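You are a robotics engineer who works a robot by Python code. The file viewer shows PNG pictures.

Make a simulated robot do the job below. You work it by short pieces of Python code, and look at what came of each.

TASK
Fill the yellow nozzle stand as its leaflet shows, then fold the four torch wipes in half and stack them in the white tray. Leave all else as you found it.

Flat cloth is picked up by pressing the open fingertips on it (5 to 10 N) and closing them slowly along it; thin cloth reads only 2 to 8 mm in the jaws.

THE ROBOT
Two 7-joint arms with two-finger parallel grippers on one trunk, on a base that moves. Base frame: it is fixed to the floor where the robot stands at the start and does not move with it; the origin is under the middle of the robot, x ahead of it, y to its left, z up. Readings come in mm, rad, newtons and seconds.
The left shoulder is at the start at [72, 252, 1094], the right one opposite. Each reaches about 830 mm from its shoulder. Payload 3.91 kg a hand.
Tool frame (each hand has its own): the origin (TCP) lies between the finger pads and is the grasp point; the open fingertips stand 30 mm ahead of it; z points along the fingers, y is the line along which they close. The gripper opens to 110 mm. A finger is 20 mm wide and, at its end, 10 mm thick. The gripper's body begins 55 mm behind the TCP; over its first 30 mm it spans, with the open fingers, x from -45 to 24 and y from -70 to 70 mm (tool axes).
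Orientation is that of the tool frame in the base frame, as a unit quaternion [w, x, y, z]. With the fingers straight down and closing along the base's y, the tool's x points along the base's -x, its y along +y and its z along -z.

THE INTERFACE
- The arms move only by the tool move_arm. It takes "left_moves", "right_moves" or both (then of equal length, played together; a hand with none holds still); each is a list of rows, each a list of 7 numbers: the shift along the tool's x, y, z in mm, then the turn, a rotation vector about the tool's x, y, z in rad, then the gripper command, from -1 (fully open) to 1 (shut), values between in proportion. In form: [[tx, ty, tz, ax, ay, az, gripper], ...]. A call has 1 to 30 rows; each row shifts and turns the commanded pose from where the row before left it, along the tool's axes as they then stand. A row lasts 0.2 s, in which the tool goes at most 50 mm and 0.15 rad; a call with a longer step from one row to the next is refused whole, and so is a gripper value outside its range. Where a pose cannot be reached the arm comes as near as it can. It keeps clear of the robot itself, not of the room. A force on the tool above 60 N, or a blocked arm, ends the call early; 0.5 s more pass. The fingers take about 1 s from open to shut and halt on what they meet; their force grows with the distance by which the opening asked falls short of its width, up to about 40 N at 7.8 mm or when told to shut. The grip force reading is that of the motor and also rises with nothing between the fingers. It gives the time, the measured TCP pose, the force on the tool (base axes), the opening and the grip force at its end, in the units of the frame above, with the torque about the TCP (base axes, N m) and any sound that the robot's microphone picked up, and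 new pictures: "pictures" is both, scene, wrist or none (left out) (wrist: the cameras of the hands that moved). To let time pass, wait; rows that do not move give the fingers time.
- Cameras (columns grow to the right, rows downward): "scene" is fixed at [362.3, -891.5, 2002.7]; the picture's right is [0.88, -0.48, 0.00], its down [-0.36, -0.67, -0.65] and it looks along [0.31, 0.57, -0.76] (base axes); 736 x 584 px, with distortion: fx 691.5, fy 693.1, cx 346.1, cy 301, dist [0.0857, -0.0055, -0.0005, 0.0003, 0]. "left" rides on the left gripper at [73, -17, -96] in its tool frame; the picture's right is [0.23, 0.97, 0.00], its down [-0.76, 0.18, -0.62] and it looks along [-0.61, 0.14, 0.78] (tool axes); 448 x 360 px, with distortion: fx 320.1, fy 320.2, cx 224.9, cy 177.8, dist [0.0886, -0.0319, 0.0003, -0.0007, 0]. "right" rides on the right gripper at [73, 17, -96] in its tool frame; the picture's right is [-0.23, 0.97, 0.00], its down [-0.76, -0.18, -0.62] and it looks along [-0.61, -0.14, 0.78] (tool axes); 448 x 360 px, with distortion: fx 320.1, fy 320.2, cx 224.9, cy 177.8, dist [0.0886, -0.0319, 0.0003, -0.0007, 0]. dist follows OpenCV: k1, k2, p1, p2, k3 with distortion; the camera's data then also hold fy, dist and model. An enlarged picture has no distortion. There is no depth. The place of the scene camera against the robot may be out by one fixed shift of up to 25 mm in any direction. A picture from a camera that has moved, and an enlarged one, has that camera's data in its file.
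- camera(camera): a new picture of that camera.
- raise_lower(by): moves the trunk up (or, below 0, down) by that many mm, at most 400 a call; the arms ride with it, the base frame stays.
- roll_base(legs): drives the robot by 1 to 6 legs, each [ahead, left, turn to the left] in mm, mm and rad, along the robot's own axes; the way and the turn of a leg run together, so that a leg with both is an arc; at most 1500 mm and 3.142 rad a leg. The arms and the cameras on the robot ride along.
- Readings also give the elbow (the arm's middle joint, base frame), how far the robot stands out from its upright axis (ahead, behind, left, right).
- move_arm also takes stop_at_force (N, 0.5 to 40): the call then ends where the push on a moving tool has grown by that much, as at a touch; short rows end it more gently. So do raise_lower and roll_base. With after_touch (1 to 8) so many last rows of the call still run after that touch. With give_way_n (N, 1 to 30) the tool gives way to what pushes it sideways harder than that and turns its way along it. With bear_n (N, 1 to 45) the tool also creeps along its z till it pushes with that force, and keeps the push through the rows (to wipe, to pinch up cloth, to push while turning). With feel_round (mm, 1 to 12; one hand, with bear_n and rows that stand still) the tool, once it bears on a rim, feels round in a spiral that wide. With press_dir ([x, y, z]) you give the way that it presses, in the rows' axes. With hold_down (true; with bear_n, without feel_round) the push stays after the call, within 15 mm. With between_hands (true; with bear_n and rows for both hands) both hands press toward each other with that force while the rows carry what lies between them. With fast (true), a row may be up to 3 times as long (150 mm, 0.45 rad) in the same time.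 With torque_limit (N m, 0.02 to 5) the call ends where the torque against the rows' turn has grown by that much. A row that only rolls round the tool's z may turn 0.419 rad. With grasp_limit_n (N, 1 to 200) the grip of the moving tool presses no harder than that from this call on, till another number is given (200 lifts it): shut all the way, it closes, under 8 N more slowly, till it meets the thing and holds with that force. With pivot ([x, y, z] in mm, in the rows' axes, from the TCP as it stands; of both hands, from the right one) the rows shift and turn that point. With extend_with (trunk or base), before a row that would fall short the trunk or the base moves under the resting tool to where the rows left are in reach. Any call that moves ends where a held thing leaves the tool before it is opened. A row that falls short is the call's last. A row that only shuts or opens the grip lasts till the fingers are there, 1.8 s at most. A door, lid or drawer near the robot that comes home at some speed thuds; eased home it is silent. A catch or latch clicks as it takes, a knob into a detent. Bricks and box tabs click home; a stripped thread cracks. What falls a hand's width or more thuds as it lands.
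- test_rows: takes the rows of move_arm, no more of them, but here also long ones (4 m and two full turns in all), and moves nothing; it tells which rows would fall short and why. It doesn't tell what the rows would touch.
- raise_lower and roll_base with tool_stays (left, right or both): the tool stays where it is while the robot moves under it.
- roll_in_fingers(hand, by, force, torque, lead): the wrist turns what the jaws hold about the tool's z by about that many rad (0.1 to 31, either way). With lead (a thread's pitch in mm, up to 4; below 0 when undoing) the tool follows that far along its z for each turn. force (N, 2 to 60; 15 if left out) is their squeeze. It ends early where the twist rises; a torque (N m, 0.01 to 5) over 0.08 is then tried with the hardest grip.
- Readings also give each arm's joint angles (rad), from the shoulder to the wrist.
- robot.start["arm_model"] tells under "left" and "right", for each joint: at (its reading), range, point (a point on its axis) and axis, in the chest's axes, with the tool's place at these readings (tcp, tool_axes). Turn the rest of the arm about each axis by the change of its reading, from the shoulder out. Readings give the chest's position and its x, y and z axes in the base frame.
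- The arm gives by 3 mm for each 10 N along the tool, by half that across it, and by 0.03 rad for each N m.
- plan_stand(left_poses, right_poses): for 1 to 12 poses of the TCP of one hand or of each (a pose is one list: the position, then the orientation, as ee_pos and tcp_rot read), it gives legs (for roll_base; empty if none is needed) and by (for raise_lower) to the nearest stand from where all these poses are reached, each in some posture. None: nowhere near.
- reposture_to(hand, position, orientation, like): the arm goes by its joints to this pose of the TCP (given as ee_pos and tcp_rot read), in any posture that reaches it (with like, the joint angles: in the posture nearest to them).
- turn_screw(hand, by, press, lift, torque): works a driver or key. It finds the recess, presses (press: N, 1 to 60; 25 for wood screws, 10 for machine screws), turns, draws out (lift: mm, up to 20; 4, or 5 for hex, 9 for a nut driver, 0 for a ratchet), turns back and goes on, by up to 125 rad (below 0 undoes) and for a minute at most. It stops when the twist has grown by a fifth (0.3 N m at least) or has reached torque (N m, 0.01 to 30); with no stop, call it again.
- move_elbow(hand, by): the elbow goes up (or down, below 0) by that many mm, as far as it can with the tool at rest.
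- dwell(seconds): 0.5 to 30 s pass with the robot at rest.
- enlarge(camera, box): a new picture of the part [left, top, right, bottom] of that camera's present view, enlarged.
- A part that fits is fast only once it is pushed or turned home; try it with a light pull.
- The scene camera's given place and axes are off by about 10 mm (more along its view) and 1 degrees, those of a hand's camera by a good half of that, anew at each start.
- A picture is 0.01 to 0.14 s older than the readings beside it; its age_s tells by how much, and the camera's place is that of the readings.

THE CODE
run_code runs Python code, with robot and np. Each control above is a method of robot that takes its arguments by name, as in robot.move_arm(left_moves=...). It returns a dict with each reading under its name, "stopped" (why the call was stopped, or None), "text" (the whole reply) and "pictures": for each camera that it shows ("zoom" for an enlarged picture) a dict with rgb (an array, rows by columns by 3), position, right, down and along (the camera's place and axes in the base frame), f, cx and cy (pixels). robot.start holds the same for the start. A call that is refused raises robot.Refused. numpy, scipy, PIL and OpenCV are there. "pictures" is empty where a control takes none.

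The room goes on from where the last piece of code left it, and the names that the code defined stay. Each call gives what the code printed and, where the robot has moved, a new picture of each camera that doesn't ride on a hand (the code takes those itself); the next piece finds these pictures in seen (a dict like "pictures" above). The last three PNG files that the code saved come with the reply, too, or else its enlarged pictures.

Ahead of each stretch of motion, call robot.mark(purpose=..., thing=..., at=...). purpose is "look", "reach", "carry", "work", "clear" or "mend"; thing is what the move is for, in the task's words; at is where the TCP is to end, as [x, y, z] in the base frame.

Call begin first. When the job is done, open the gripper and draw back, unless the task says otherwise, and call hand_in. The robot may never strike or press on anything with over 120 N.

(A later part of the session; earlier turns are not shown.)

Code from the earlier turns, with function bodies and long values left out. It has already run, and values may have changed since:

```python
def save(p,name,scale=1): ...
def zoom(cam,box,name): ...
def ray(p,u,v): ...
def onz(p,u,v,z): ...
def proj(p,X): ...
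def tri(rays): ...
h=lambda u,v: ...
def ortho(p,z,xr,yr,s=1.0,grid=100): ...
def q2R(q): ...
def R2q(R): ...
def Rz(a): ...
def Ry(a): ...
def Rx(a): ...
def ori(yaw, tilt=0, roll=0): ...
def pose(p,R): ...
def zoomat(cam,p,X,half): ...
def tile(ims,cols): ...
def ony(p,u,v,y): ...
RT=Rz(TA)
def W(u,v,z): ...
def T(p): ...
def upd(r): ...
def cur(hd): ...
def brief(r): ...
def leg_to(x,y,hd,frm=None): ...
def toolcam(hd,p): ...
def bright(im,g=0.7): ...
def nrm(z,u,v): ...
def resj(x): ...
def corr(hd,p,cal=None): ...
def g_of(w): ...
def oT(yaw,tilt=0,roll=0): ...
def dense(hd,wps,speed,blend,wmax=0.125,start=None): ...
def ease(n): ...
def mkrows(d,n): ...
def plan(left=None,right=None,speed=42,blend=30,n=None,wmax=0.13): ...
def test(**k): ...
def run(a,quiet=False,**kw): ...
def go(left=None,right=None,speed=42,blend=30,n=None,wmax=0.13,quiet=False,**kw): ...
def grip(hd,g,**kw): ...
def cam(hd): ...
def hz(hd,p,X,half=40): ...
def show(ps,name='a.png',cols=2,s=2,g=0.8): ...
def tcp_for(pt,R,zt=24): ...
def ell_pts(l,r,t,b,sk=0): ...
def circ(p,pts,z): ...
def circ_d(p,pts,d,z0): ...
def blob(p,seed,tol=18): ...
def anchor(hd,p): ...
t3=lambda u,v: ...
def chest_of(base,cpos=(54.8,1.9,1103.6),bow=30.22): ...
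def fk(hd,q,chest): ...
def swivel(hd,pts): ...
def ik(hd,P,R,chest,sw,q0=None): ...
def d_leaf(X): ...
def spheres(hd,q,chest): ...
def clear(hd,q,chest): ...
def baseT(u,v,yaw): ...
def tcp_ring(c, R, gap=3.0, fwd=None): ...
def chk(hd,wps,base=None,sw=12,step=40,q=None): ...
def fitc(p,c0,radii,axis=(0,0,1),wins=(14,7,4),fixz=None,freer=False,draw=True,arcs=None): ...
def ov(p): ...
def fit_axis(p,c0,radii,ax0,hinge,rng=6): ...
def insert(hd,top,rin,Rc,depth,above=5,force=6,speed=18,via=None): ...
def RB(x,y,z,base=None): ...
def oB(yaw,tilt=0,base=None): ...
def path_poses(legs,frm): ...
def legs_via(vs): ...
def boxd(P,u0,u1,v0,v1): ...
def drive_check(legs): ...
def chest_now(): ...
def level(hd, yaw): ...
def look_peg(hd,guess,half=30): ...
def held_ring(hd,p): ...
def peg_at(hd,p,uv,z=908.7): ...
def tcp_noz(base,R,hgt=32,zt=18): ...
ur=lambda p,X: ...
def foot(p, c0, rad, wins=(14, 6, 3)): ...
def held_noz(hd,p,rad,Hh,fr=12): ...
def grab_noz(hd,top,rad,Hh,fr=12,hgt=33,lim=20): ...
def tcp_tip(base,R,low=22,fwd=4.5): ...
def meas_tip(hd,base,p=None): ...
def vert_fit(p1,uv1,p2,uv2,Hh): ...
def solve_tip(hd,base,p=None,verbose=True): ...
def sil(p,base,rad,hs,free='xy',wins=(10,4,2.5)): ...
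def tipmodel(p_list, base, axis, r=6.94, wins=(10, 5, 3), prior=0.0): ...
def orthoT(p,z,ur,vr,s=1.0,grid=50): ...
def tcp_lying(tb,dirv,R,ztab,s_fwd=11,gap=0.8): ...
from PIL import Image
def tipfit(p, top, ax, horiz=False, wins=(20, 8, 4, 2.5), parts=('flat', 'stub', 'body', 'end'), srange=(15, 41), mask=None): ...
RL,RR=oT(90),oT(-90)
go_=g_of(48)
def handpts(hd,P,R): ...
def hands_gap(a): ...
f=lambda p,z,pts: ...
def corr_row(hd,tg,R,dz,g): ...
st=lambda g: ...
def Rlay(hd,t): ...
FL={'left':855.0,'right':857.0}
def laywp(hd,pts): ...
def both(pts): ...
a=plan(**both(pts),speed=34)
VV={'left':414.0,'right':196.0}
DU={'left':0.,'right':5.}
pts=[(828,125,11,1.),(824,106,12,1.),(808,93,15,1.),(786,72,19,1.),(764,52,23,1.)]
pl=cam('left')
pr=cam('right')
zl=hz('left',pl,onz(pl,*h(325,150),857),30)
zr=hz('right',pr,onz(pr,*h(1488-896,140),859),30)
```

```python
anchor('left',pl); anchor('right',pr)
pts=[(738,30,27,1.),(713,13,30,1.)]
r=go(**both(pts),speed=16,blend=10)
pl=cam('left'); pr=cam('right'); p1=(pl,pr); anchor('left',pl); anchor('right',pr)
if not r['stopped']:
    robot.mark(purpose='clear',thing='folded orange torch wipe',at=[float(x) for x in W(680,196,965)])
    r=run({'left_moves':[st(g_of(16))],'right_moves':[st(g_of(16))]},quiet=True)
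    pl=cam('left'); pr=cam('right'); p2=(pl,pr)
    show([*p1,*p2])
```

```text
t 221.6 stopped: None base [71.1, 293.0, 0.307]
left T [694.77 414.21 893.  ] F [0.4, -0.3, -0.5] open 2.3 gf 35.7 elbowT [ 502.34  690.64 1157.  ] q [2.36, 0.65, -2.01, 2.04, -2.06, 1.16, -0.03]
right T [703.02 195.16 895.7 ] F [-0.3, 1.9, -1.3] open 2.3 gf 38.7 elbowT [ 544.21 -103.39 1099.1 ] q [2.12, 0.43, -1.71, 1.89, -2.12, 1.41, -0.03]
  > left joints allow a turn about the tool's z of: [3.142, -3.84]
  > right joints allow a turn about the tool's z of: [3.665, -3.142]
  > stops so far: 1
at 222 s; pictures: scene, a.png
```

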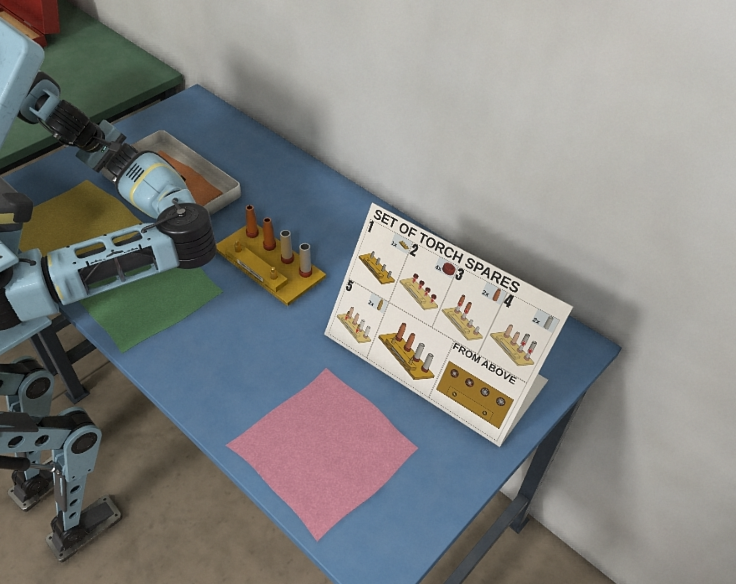

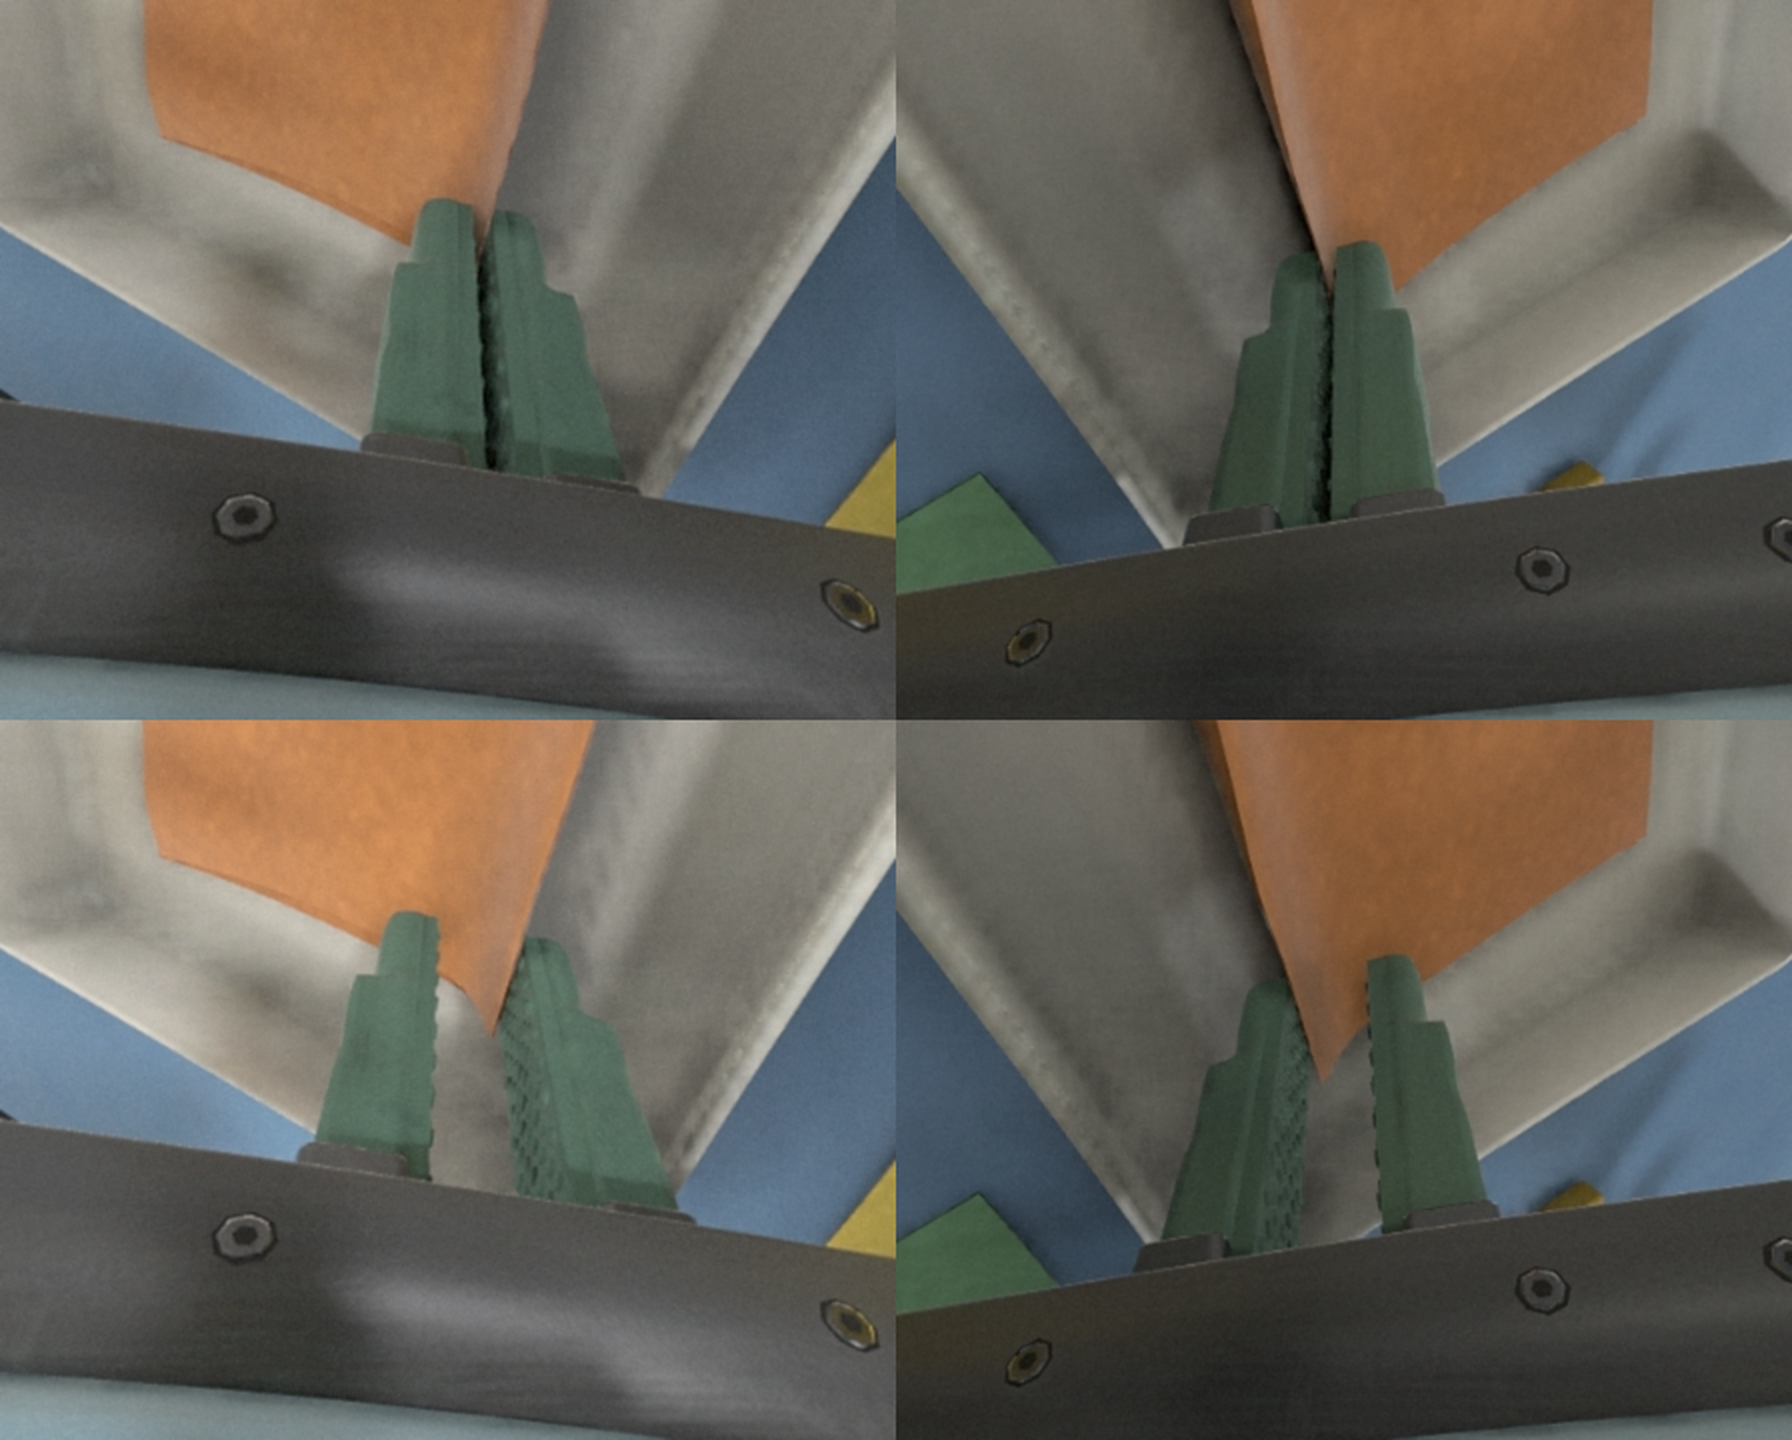

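```python
g16=g_of(16)
pts=[(699,33,30,g16),(675,85,24,g_of(26))]
r=go(**both(pts),speed=20,blend=10)
pl=cam('left'); pr=cam('right'); show([pl,pr]); z=zoom('scene',[110,110,270,237],'b.png')
```

```text
t 223.8 stopped: None base [71.1, 293.1, 0.307]
left T [663.02 413.69 967.5 ] F [0.2, 0.4, -0.6] open 25.5 gf 0.0 elbowT [ 483.79  698.3  1198.  ] q [2.52, 0.68, -1.91, 2.09, -1.75, 1.28, -0.13]
right T [667.25 195.5  969.2 ] F [0.0, 1.2, -1.1] open 26.2 gf 0.1 elbowT [ 538.55 -108.   1142.1 ] q [2.25, 0.44, -1.59, 1.95, -1.85, 1.53, -0.06]
  > left joints allow a turn about the tool's z of: [2.793, -3.142]
  > right joints allow a turn about the tool's z of: [3.316, -2.967]
  > stops so far: 1
at 224 s; pictures: scene, a.png, b.png
```

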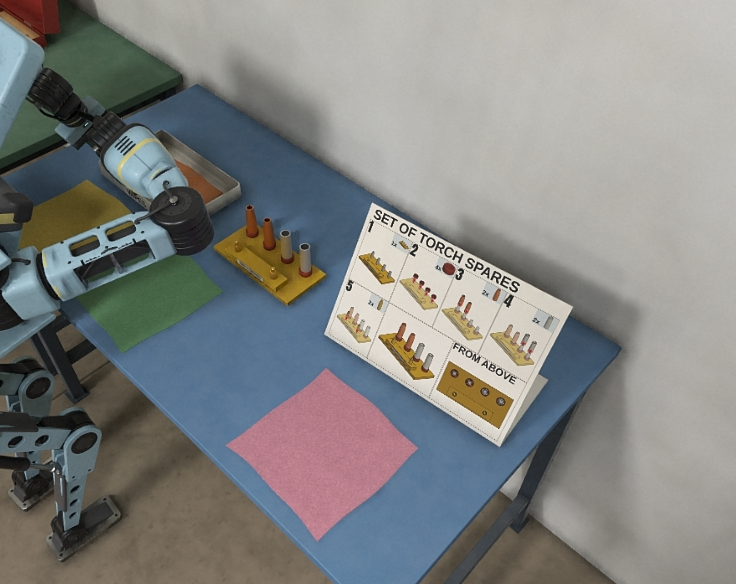

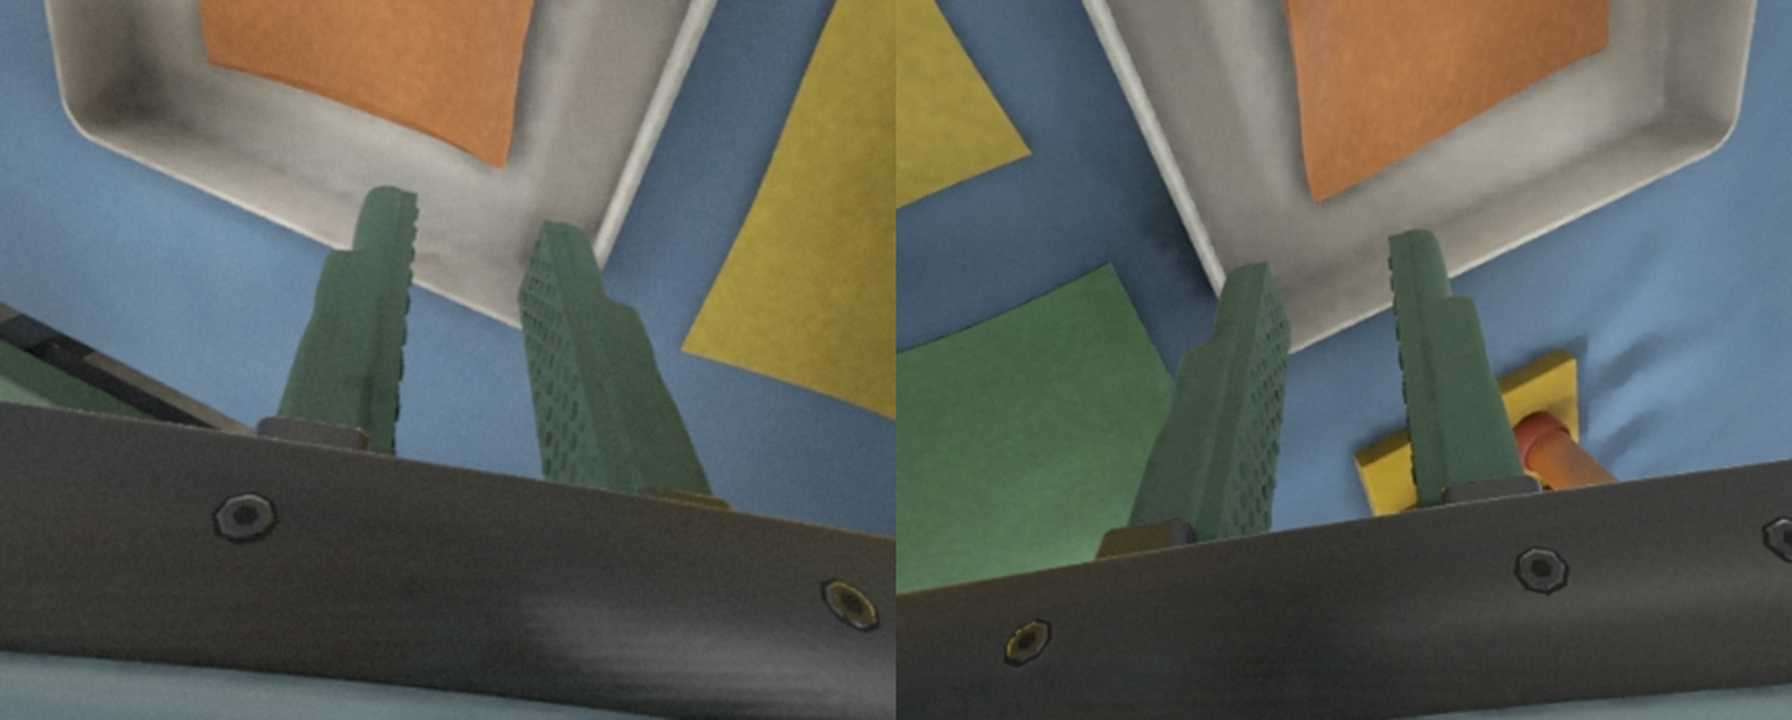

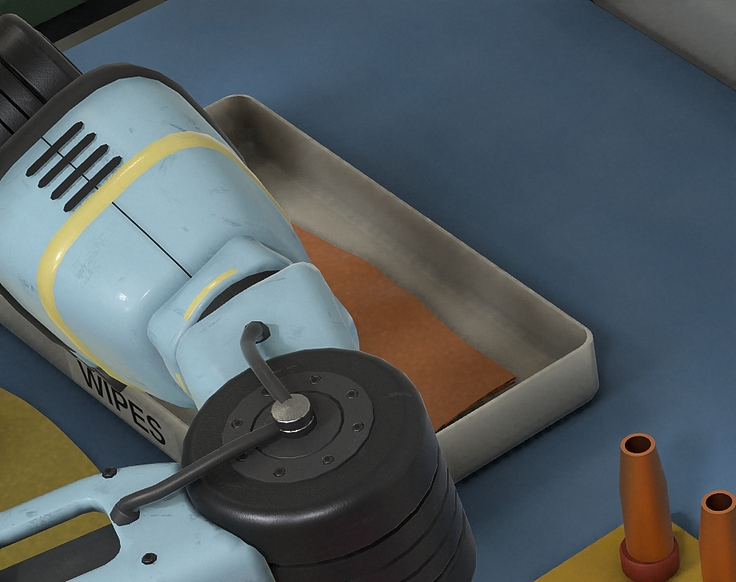

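```python
print('orange',f(pl,858,[(208,62),(503,168)]),f(pr,860,[(1608-896,45),(1316-896,202)]))
print('yellow far-left',f(pl,852.4,[(682,350)]),'far-right',f(pr,854.5,[(1031-896,153)]),'green far-left',f(pr,854.5,[(1112-896,263)]))
anchor('left',pl); anchor('right',pr)
wl=[(W(590,430,985),Rlay('left',10),g_of(40)),(W(492,455,978),RL,go_)]; wr=[(W(596,208,987),Rlay('right',10),g_of(40)),(W(499,232,980),RR,go_)]
test(left=wl+[(W(490,452,880),RL),(W(490,452,1045),RL)],right=wr+[(W(499,232,882),RR),(W(499,232,1047),RR)])
print(hands_gap(plan(left=wl,right=wr)))
```

```text
orange [array([815.37, 432.26, 858.  ]), array([697.24, 427.14, 858.  ])] [array([827.23, 191.55, 860.  ]), array([703.31, 179.7 , 860.  ])]
yellow far-left [array([617.93, 466.85, 852.4 ])] far-right [array([626.86, 223.55, 854.5 ])] green far-left [array([632.06, 184.33, 854.5 ])]
13 rows: every row is in reach
[16, 18, 20, 21, 21, 21]
at 224 s; pictures: scene
```

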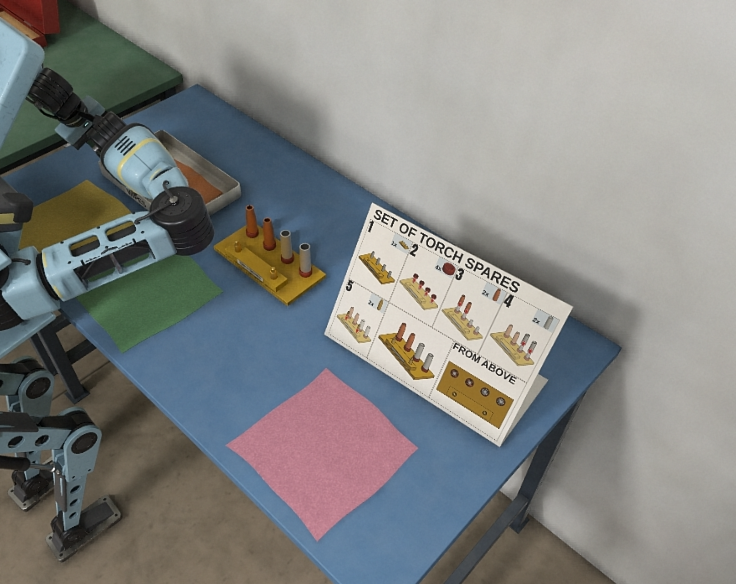

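```python
robot.mark(purpose='reach',thing='yellow torch wipe',at=[float(x) for x in W(501,236,884)])
wl=[(W(590,432,985),Rlay('left',10),g_of(40)),(W(493,456,984),RL,go_)]; wr=[(W(596,210,987),Rlay('right',10),g_of(40)),(W(501,233,986),RR,go_)]
r=go(left=wl,right=wr,speed=36); pl=cam('left'); pr=cam('right'); show([pl,pr])
ZL,ZR=852.4,854.5
```

```text
t 225.7 stopped: None base [71.1, 293.0, 0.307]
left T [490.49 455.51 984.  ] F [-0.2, 0.2, -0.3] open 46.4 gf 0.0 elbowT [ 426.51  755.5  1204.1 ] q [2.63, 0.91, -1.84, 2.43, -1.23, 1.44, -0.12]
right T [500.18 233.38 986.3 ] F [-0.6, -0.2, -0.7] open 48.3 gf 0.0 elbowT [ 549.39  -70.52 1147.  ] q [2.24, 0.32, -1.44, 2.13, -1.36, 1.65, 0.27]
  > left joints allow a turn about the tool's z of: [2.967, -3.142]
  > right joints allow a turn about the tool's z of: [2.967, -3.316]
  > stops so far: 1
at 226 s; pictures: scene, a.png
```

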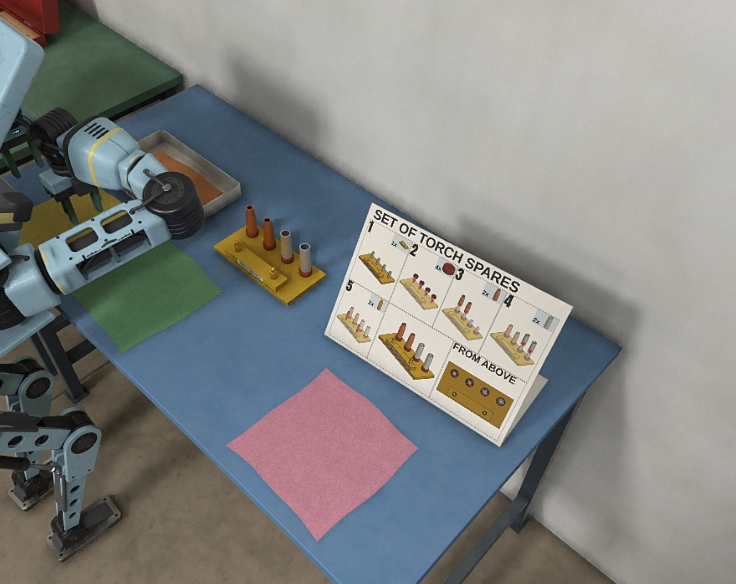

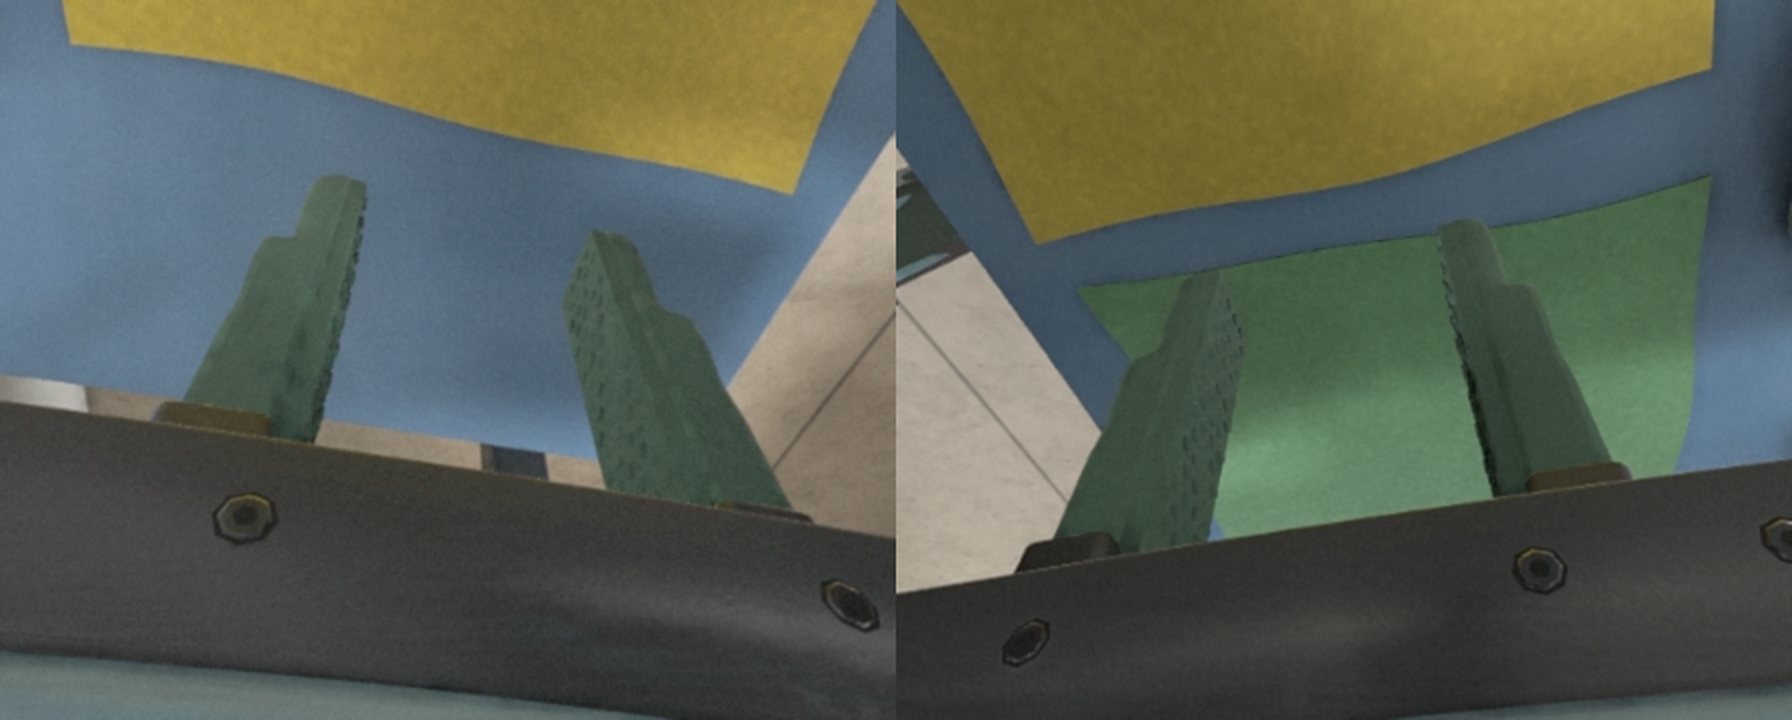

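```python
def mids(pl,pr,L3,R3,inset=14.5):
    A=f(pl,ZL,L3); B=f(pr,ZR,[(x-896,y) for x,y in R3]); print(np.array(A),np.array(B),np.linalg.norm(A[0]-A[2]),np.linalg.norm(B[0]-B[2]),sep='\n')
    yaw=np.mean([np.degrees(np.arctan2(*(X[0]-X[2])[[1,0]])) for X in(A,B)]); eu=np.array([np.cos(np.radians(yaw)),np.sin(np.radians(yaw)),0]); ev=np.array([-eu[1],eu[0],0]); o=[]
    for X,s in((A,-1),(B,1)):
        m=(X[0]+X[2])/2; m=m+ev*((X[1]-m)@ev)+ev*s*inset; o.append(W(m[0],m[1],m[2]+30))
    print('yaw',round(yaw,1),'pinch',T(o[0]),T(o[1]),'spacing',np.linalg.norm(o[0]-o[1])); return o[0],o[1],yaw
gl,gr,yw=mids(pl,pr,[(71,43),(470,126),(793,195)],[(1711,68),(1350,184),(1039,245)])
gr=gr+W(1,0,0)
def press(gl,gr,yw):
    A,B=oT(90+yw),oT(-90+yw)
    r=go(left=[(gl+[0,0,25],A,go_),(gl+[0,0,4],A,go_)],right=[(gr+[0,0,25],B,go_),(gr+[0,0,4],B,go_)],speed=35,blend=10,quiet=True)
    if r['stopped']: brief(r); return r
    t0={hd:np.array(r[hd+'_wrist_torque']) for hd in('left','right')}
    pl=cam('left'); pr=cam('right'); anchor('left',pl); anchor('right',pr); print(T(pl['Pt']-gl),T(pr['Pt']-gr))
    r=run({'left_moves':[corr_row('left',gl,A,-2,go_)]+[st(go_)]*3,'right_moves':[corr_row('right',gr,B,-2,go_)]+[st(go_)]*3},bear_n=7)
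    for hd in t0: print(hd,'torque (table axes)',np.round((np.array(r[hd+'_wrist_torque'])-t0[hd])@RT,2),'free',np.round(t0[hd]@RT,2))
    return r
anchor('left',pl); anchor('right',pr)
if 214<np.linalg.norm(gl-gr)<235: r=press(gl,gr,yw)
```

```text
[[615.66 468.61 852.4 ]
 [487.82 464.41 852.4 ]
 [365.76 464.14 852.4 ]]
[[624.65 223.58 854.5 ]
 [500.52 214.12 854.5 ]
 [376.12 217.35 854.5 ]]
249.94235145296872
248.6077433422335
yaw 1.2 pinch [491.06 449.98 882.4 ] [500.21 228.62 884.5 ] spacing 221.55671149468145
[-0.71 -0.56  4.11] [ 0.03 -0.03  3.51]
t 228.0 stopped: None base [71.1, 293.0, 0.307]
left T [488.93 449.92 882.4 ] F [-0.8, 1.3, 8.5] open 46.4 gf 0.0 elbowT [ 457.01  745.83 1156.8 ] q [2.41, 0.86, -2.0, 2.47, -1.59, 1.29, 0.01]
right T [500.3  227.47 884.1 ] F [-0.2, -0.6, 7.0] open 48.3 gf 0.1 elbowT [ 551.66  -76.28 1089.  ] q [2.08, 0.34, -1.63, 2.18, -1.62, 1.52, 0.25]
  > left joints allow a turn about the tool's z of: [2.967, -2.967]
  > right joints allow a turn about the tool's z of: [2.793, -3.142]
  > stops so far: 1
left torque (table axes) [ 0.04  0.03 -0.01] free [-0.06  0.03 -0.01]
right torque (table axes) [-0.04 -0.05  0.  ] free [ 0.   -0.06  0.  ]
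at 228 s; pictures: scene
```

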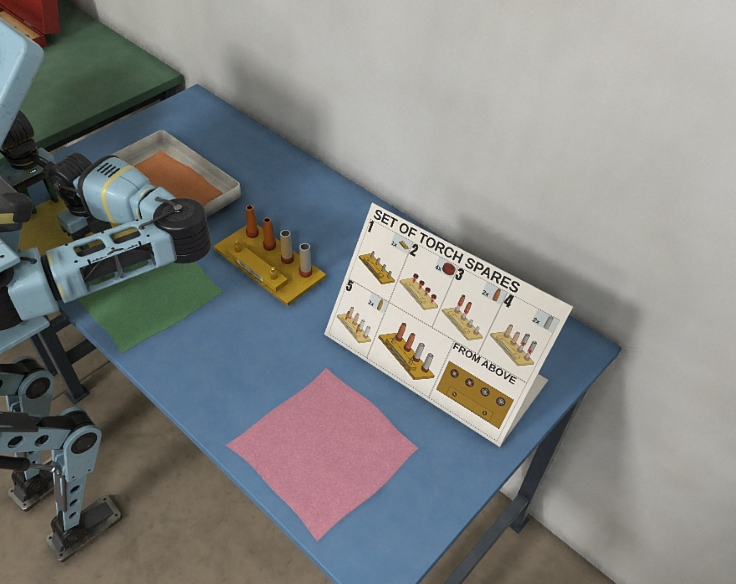

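```python
robot.mark(purpose='work',thing='yellow torch wipe (pinch on its centre line)',at=[float(x) for x in gr])
def pinch():
    L=[st(g_of(w)) for w in [42,36,30,24,18,12,6,0,0,0]]
    r=run({'left_moves':L,'right_moves':L},bear_n=7)
    pl=cam('left'); pr=cam('right'); anchor('left',pl); anchor('right',pr); return r,pl,pr
r,pl,pr=pinch(); show([pl,pr])
```

```text
t 231.8 stopped: None base [71.1, 293.0, 0.307]
left T [489.79 449.33 882.6 ] F [1.1, -0.1, 7.2] open 2.7 gf 34.4 elbowT [ 457.63  744.48 1157.  ] q [2.41, 0.86, -2.0, 2.46, -1.59, 1.29, 0.02]
right T [500.26 227.69 884.1 ] F [-1.0, -0.3, 6.9] open 2.3 gf 39.3 elbowT [ 552.12  -75.48 1089.2 ] q [2.08, 0.34, -1.63, 2.17, -1.62, 1.53, 0.24]
  > left joints allow a turn about the tool's z of: [2.967, -2.967]
  > right joints allow a turn about the tool's z of: [2.793, -3.142]
  > stops so far: 1
at 232 s; pictures: scene, a.png
```

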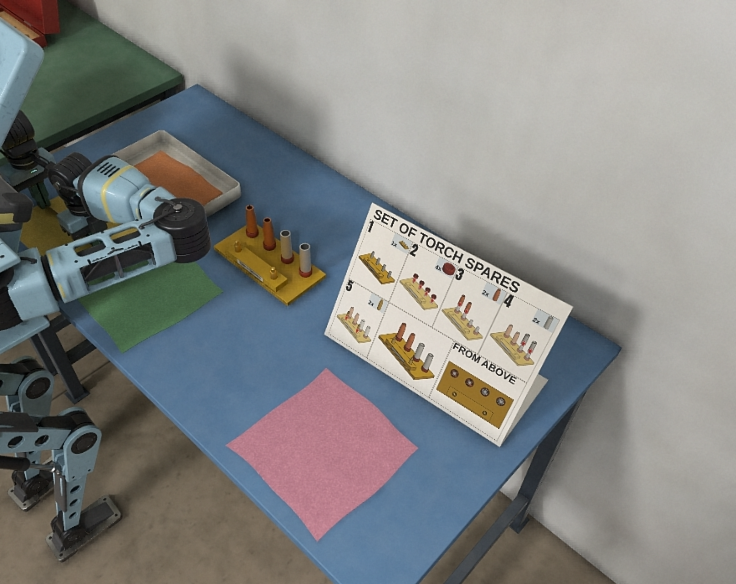

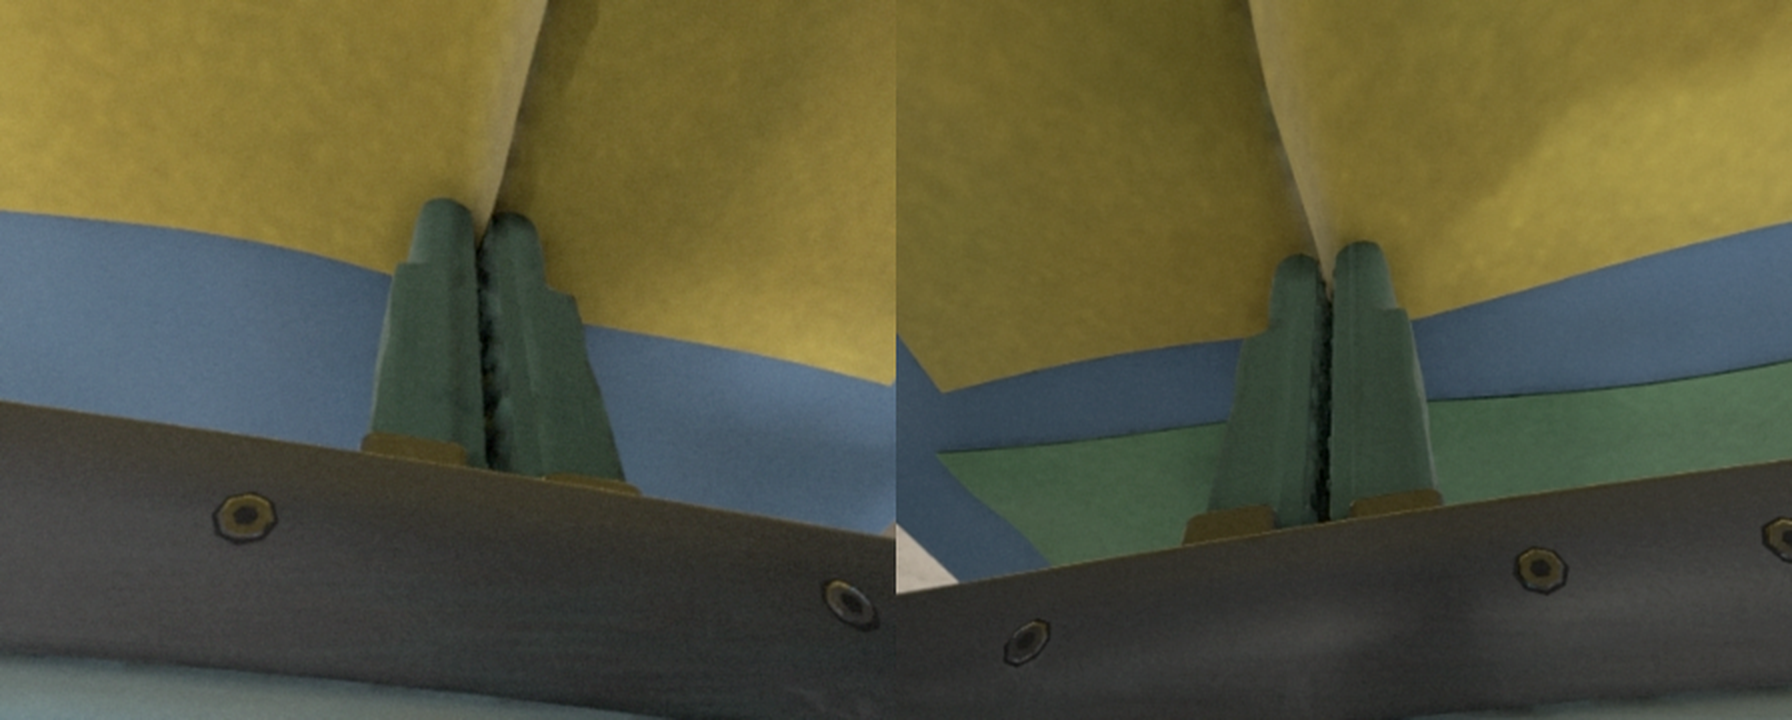

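```python
PL,PR=pl['Pt'].copy(),pr['Pt'].copy(); sp=np.linalg.norm((PL-PR)[:2]); print(sp)
VV={'left':305+(sp-2.5)/2,'right':305-(sp-2.5)/2}
robot.mark(purpose='work',thing='yellow torch wipe (fold in half by lifting its centre line)',at=[float(x) for x in PR+[0,0,135]])
Rl,Rr_=cur('left')[1],cur('right')[1]
b=both([(600,166,2,1.),(740,166,7,1.),(815,150,10,1.)])
wl=[(PL+[0,0,135],Rl,1.)]+b['left']; wr=[(PR+[0,0,135],Rr_,1.)]+b['right']
a=plan(left=wl,right=wr,speed=28,blend=25); n=len(a['left_moves']); print(n,hands_gap(a)); print(robot.test_rows(**a)['text'])
k=7
r=run({kk:v[:k] for kk,v in a.items()},quiet=True) if False else None
robot.mark(purpose='carry',thing='yellow torch wipe (folds as it is lifted by its centre line) to the white tray',at=[float(x) for x in W(703,196,900)])
r=run(a); pl=cam('left'); pr=cam('right'); show([pl,pr]); z=zoom('scene',[110,100,270,227],'b.png')
```

```text
220.91797852981725
19 [19, 19, 19, 19, 19, 19, 18, 18, 18, 17, 17, 17, 17, 17, 17, 17, 17, 17, 17]
every row is in reach
t 236.0 stopped: None base [71.1, 293.0, 0.307]
left T [ 806.92  413.57 1029.9 ] F [0.6, -0.9, -0.4] open 2.7 gf 34.6 elbowT [ 533.92  604.98 1188.7 ] q [2.42, 0.38, -1.75, 1.16, -1.39, 1.51, -0.81]
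right T [ 814.55  194.2  1032.7 ] F [-1.0, 2.0, -0.6] open 2.3 gf 40.0 elbowT [ 554.73   -7.06 1164.1 ] q [2.3, 0.13, -1.54, 0.94, -1.57, 1.62, -0.76]
  > left joints allow a turn about the tool's z of: [2.094, -3.84]
  > right joints allow a turn about the tool's z of: [3.665, -2.094]
  > stops so far: 1
at 238 s; pictures: scene, a.png, b.png
```

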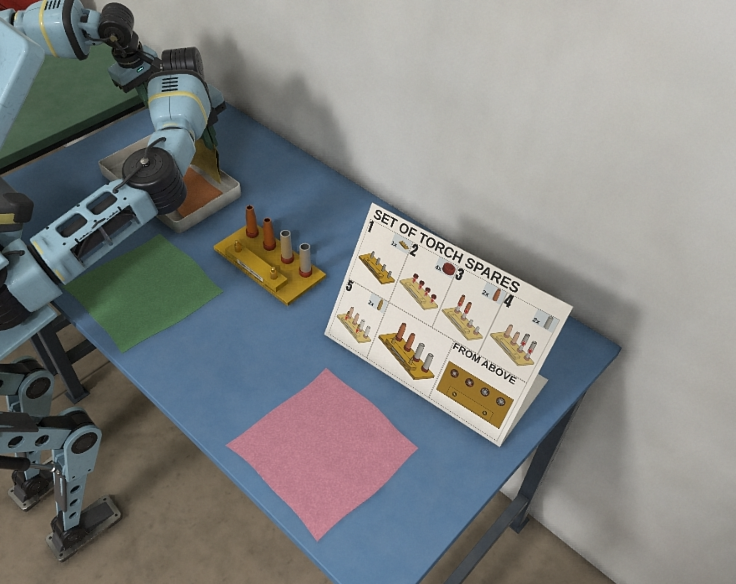

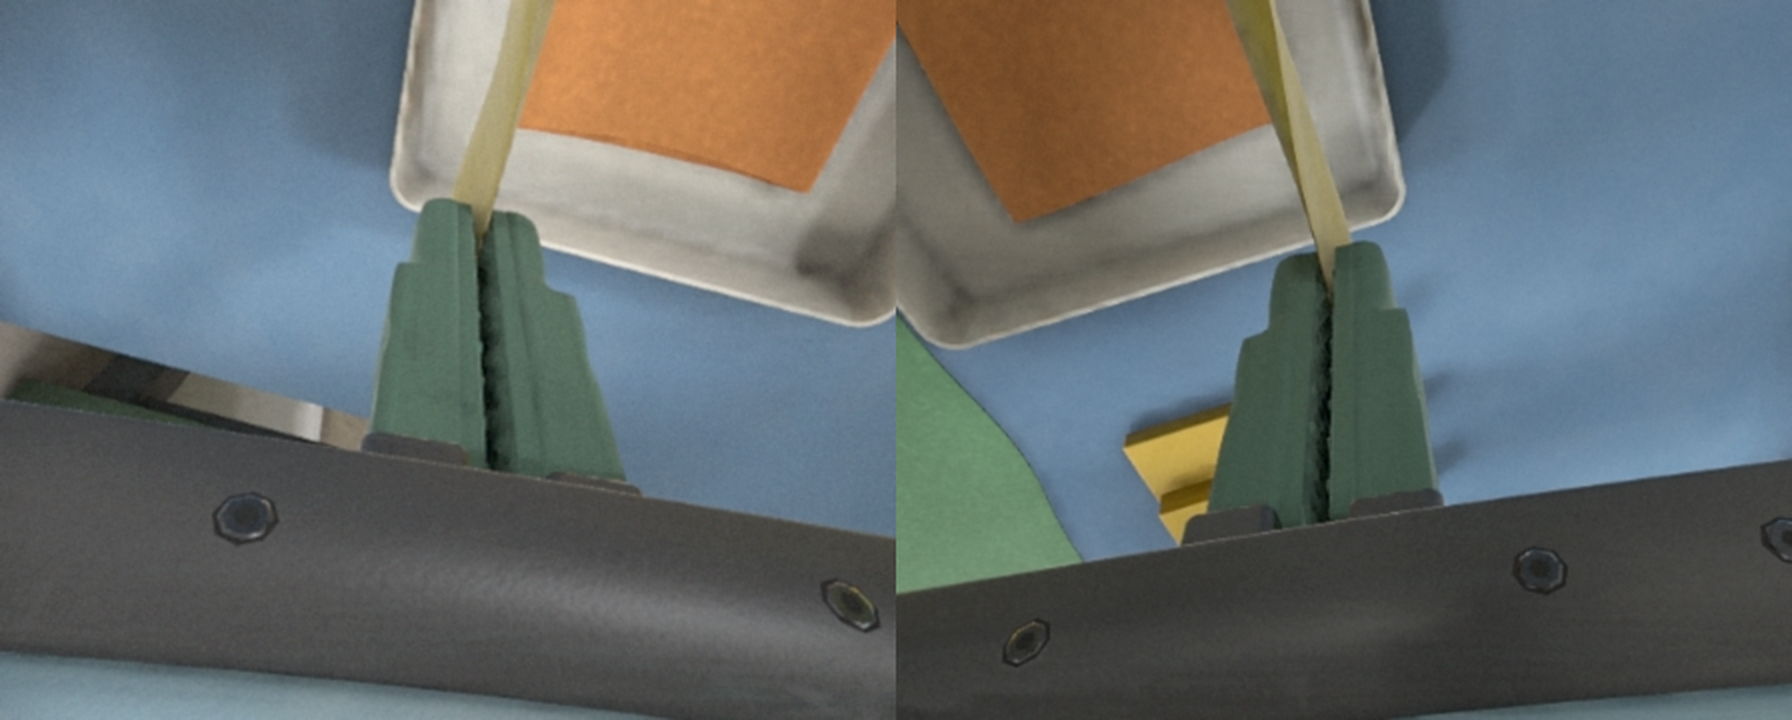

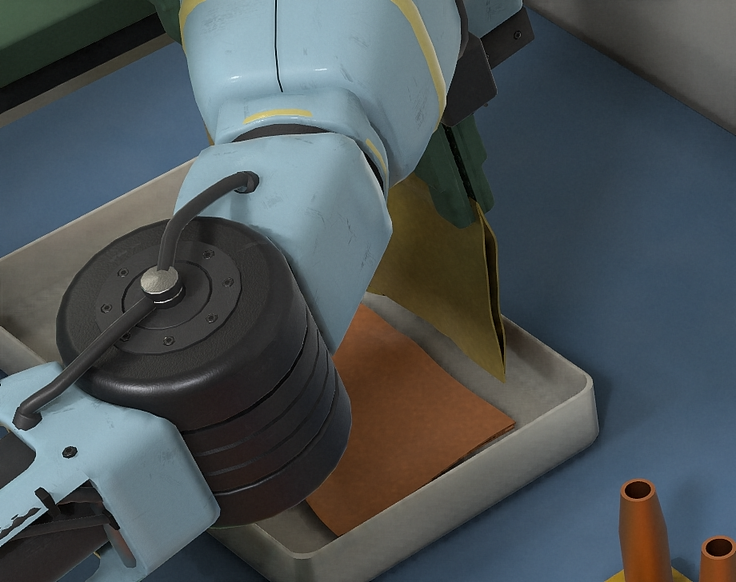

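```python
anchor('left',pl); anchor('right',pr)
pts=[(813,128,11,1.),(810,110,12,1.),(795,97,15,1.),(774,76,19,1.),(752,55,23,1.),(735,37,27,1.)]
r=go(**both(pts),speed=16,blend=10)
pl=cam('left'); pr=cam('right'); show([pl,pr]); z=zoom('scene',[130,115,260,218],'b.png')
```

```text
t 240.3 stopped: None base [71.1, 293.0, 0.307]
left T [719.21 414.22 918.2 ] F [0.3, 0.1, -0.5] open 2.7 gf 34.6 elbowT [ 504.23  686.68 1160.  ] q [2.36, 0.64, -1.92, 1.92, -1.9, 1.19, -0.2]
right T [725.99 194.8  920.4 ] F [-0.2, 2.0, -1.0] open 2.3 gf 40.0 elbowT [ 544.95  -97.44 1122.1 ] q [2.19, 0.41, -1.7, 1.77, -1.97, 1.37, -0.14]
  > left joints allow a turn about the tool's z of: [2.967, -3.316]
  > right joints allow a turn about the tool's z of: [3.665, -2.967]
  > stops so far: 1
at 240 s; pictures: scene, a.png, b.png
```

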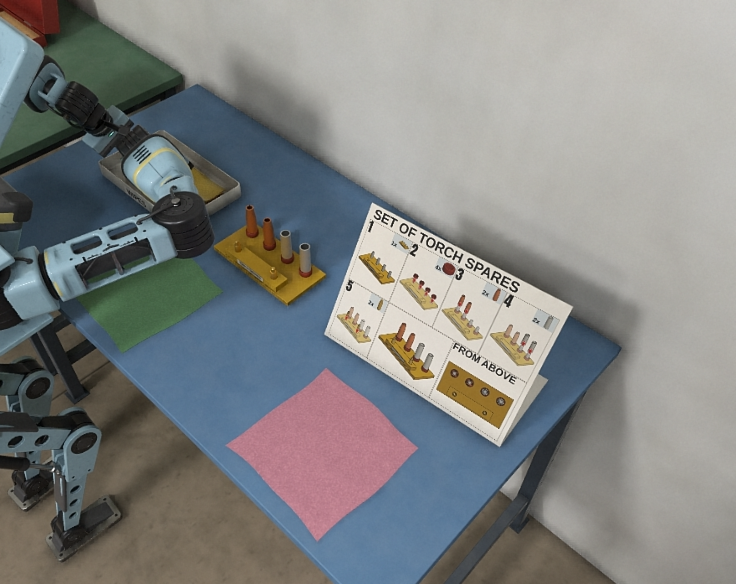

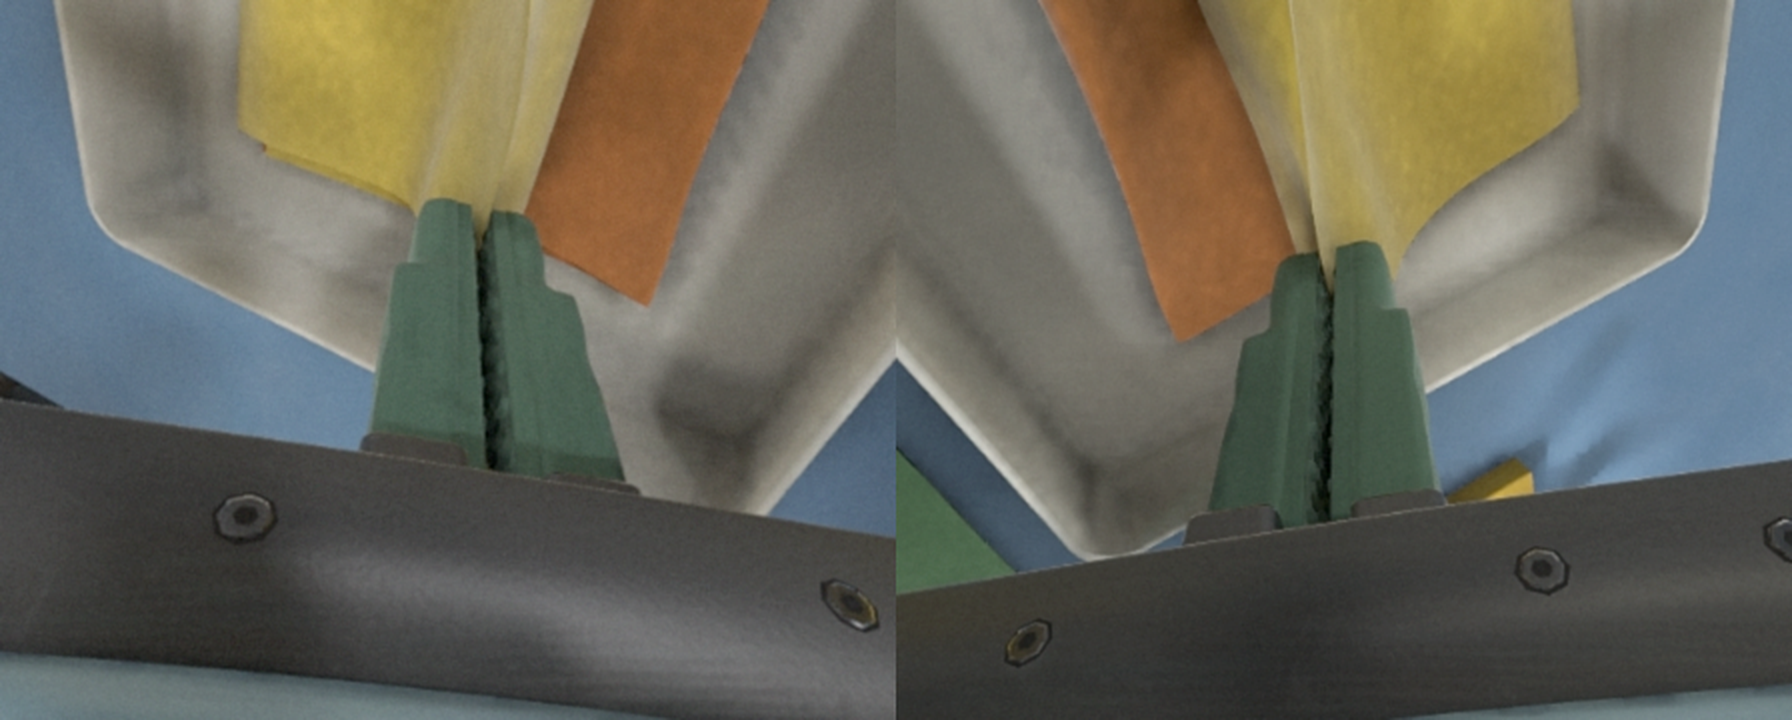

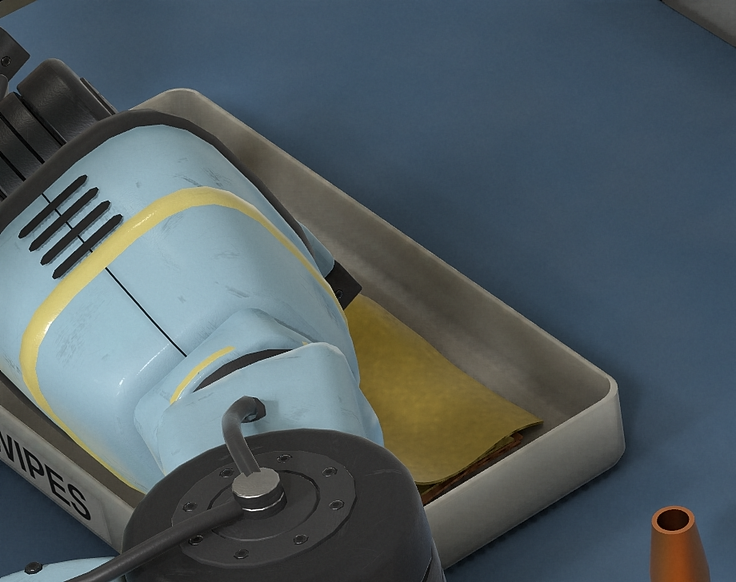

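```python
print('yellow edge',f(pl,864,[(240,130),(267,150)]),f(pr,866,[(1578-896,110)]))
print('orange fold corners',f(pl,858,[(649,306)]),f(pr,860,[(1181-896,342)]))
print(T(pl['Pt']+30*pl['Rt'][:,2]),T(pr['Pt']+30*pr['Rt'][:,2]))
zl=hz('left',pl,onz(pl,*h(260,140),862),30); zr=hz('right',pr,onz(pr,*h(1578-896,110),864),30); show([zl,zr]); z=zoom('scene',[195,175,240,211],'b.png')
```

```text
yellow edge [array([820.38, 425.47, 864.  ]), array([810.89, 427.72, 864.  ])] [array([834.63, 196.51, 866.  ])]
orange fold corners [array([696.05, 427.44, 858.  ])] [array([703.35, 179.58, 860.  ])]
[735.22 414.13 892.27] [740.09 195.66 893.63]
at 240 s; pictures: a.png, b.png
```

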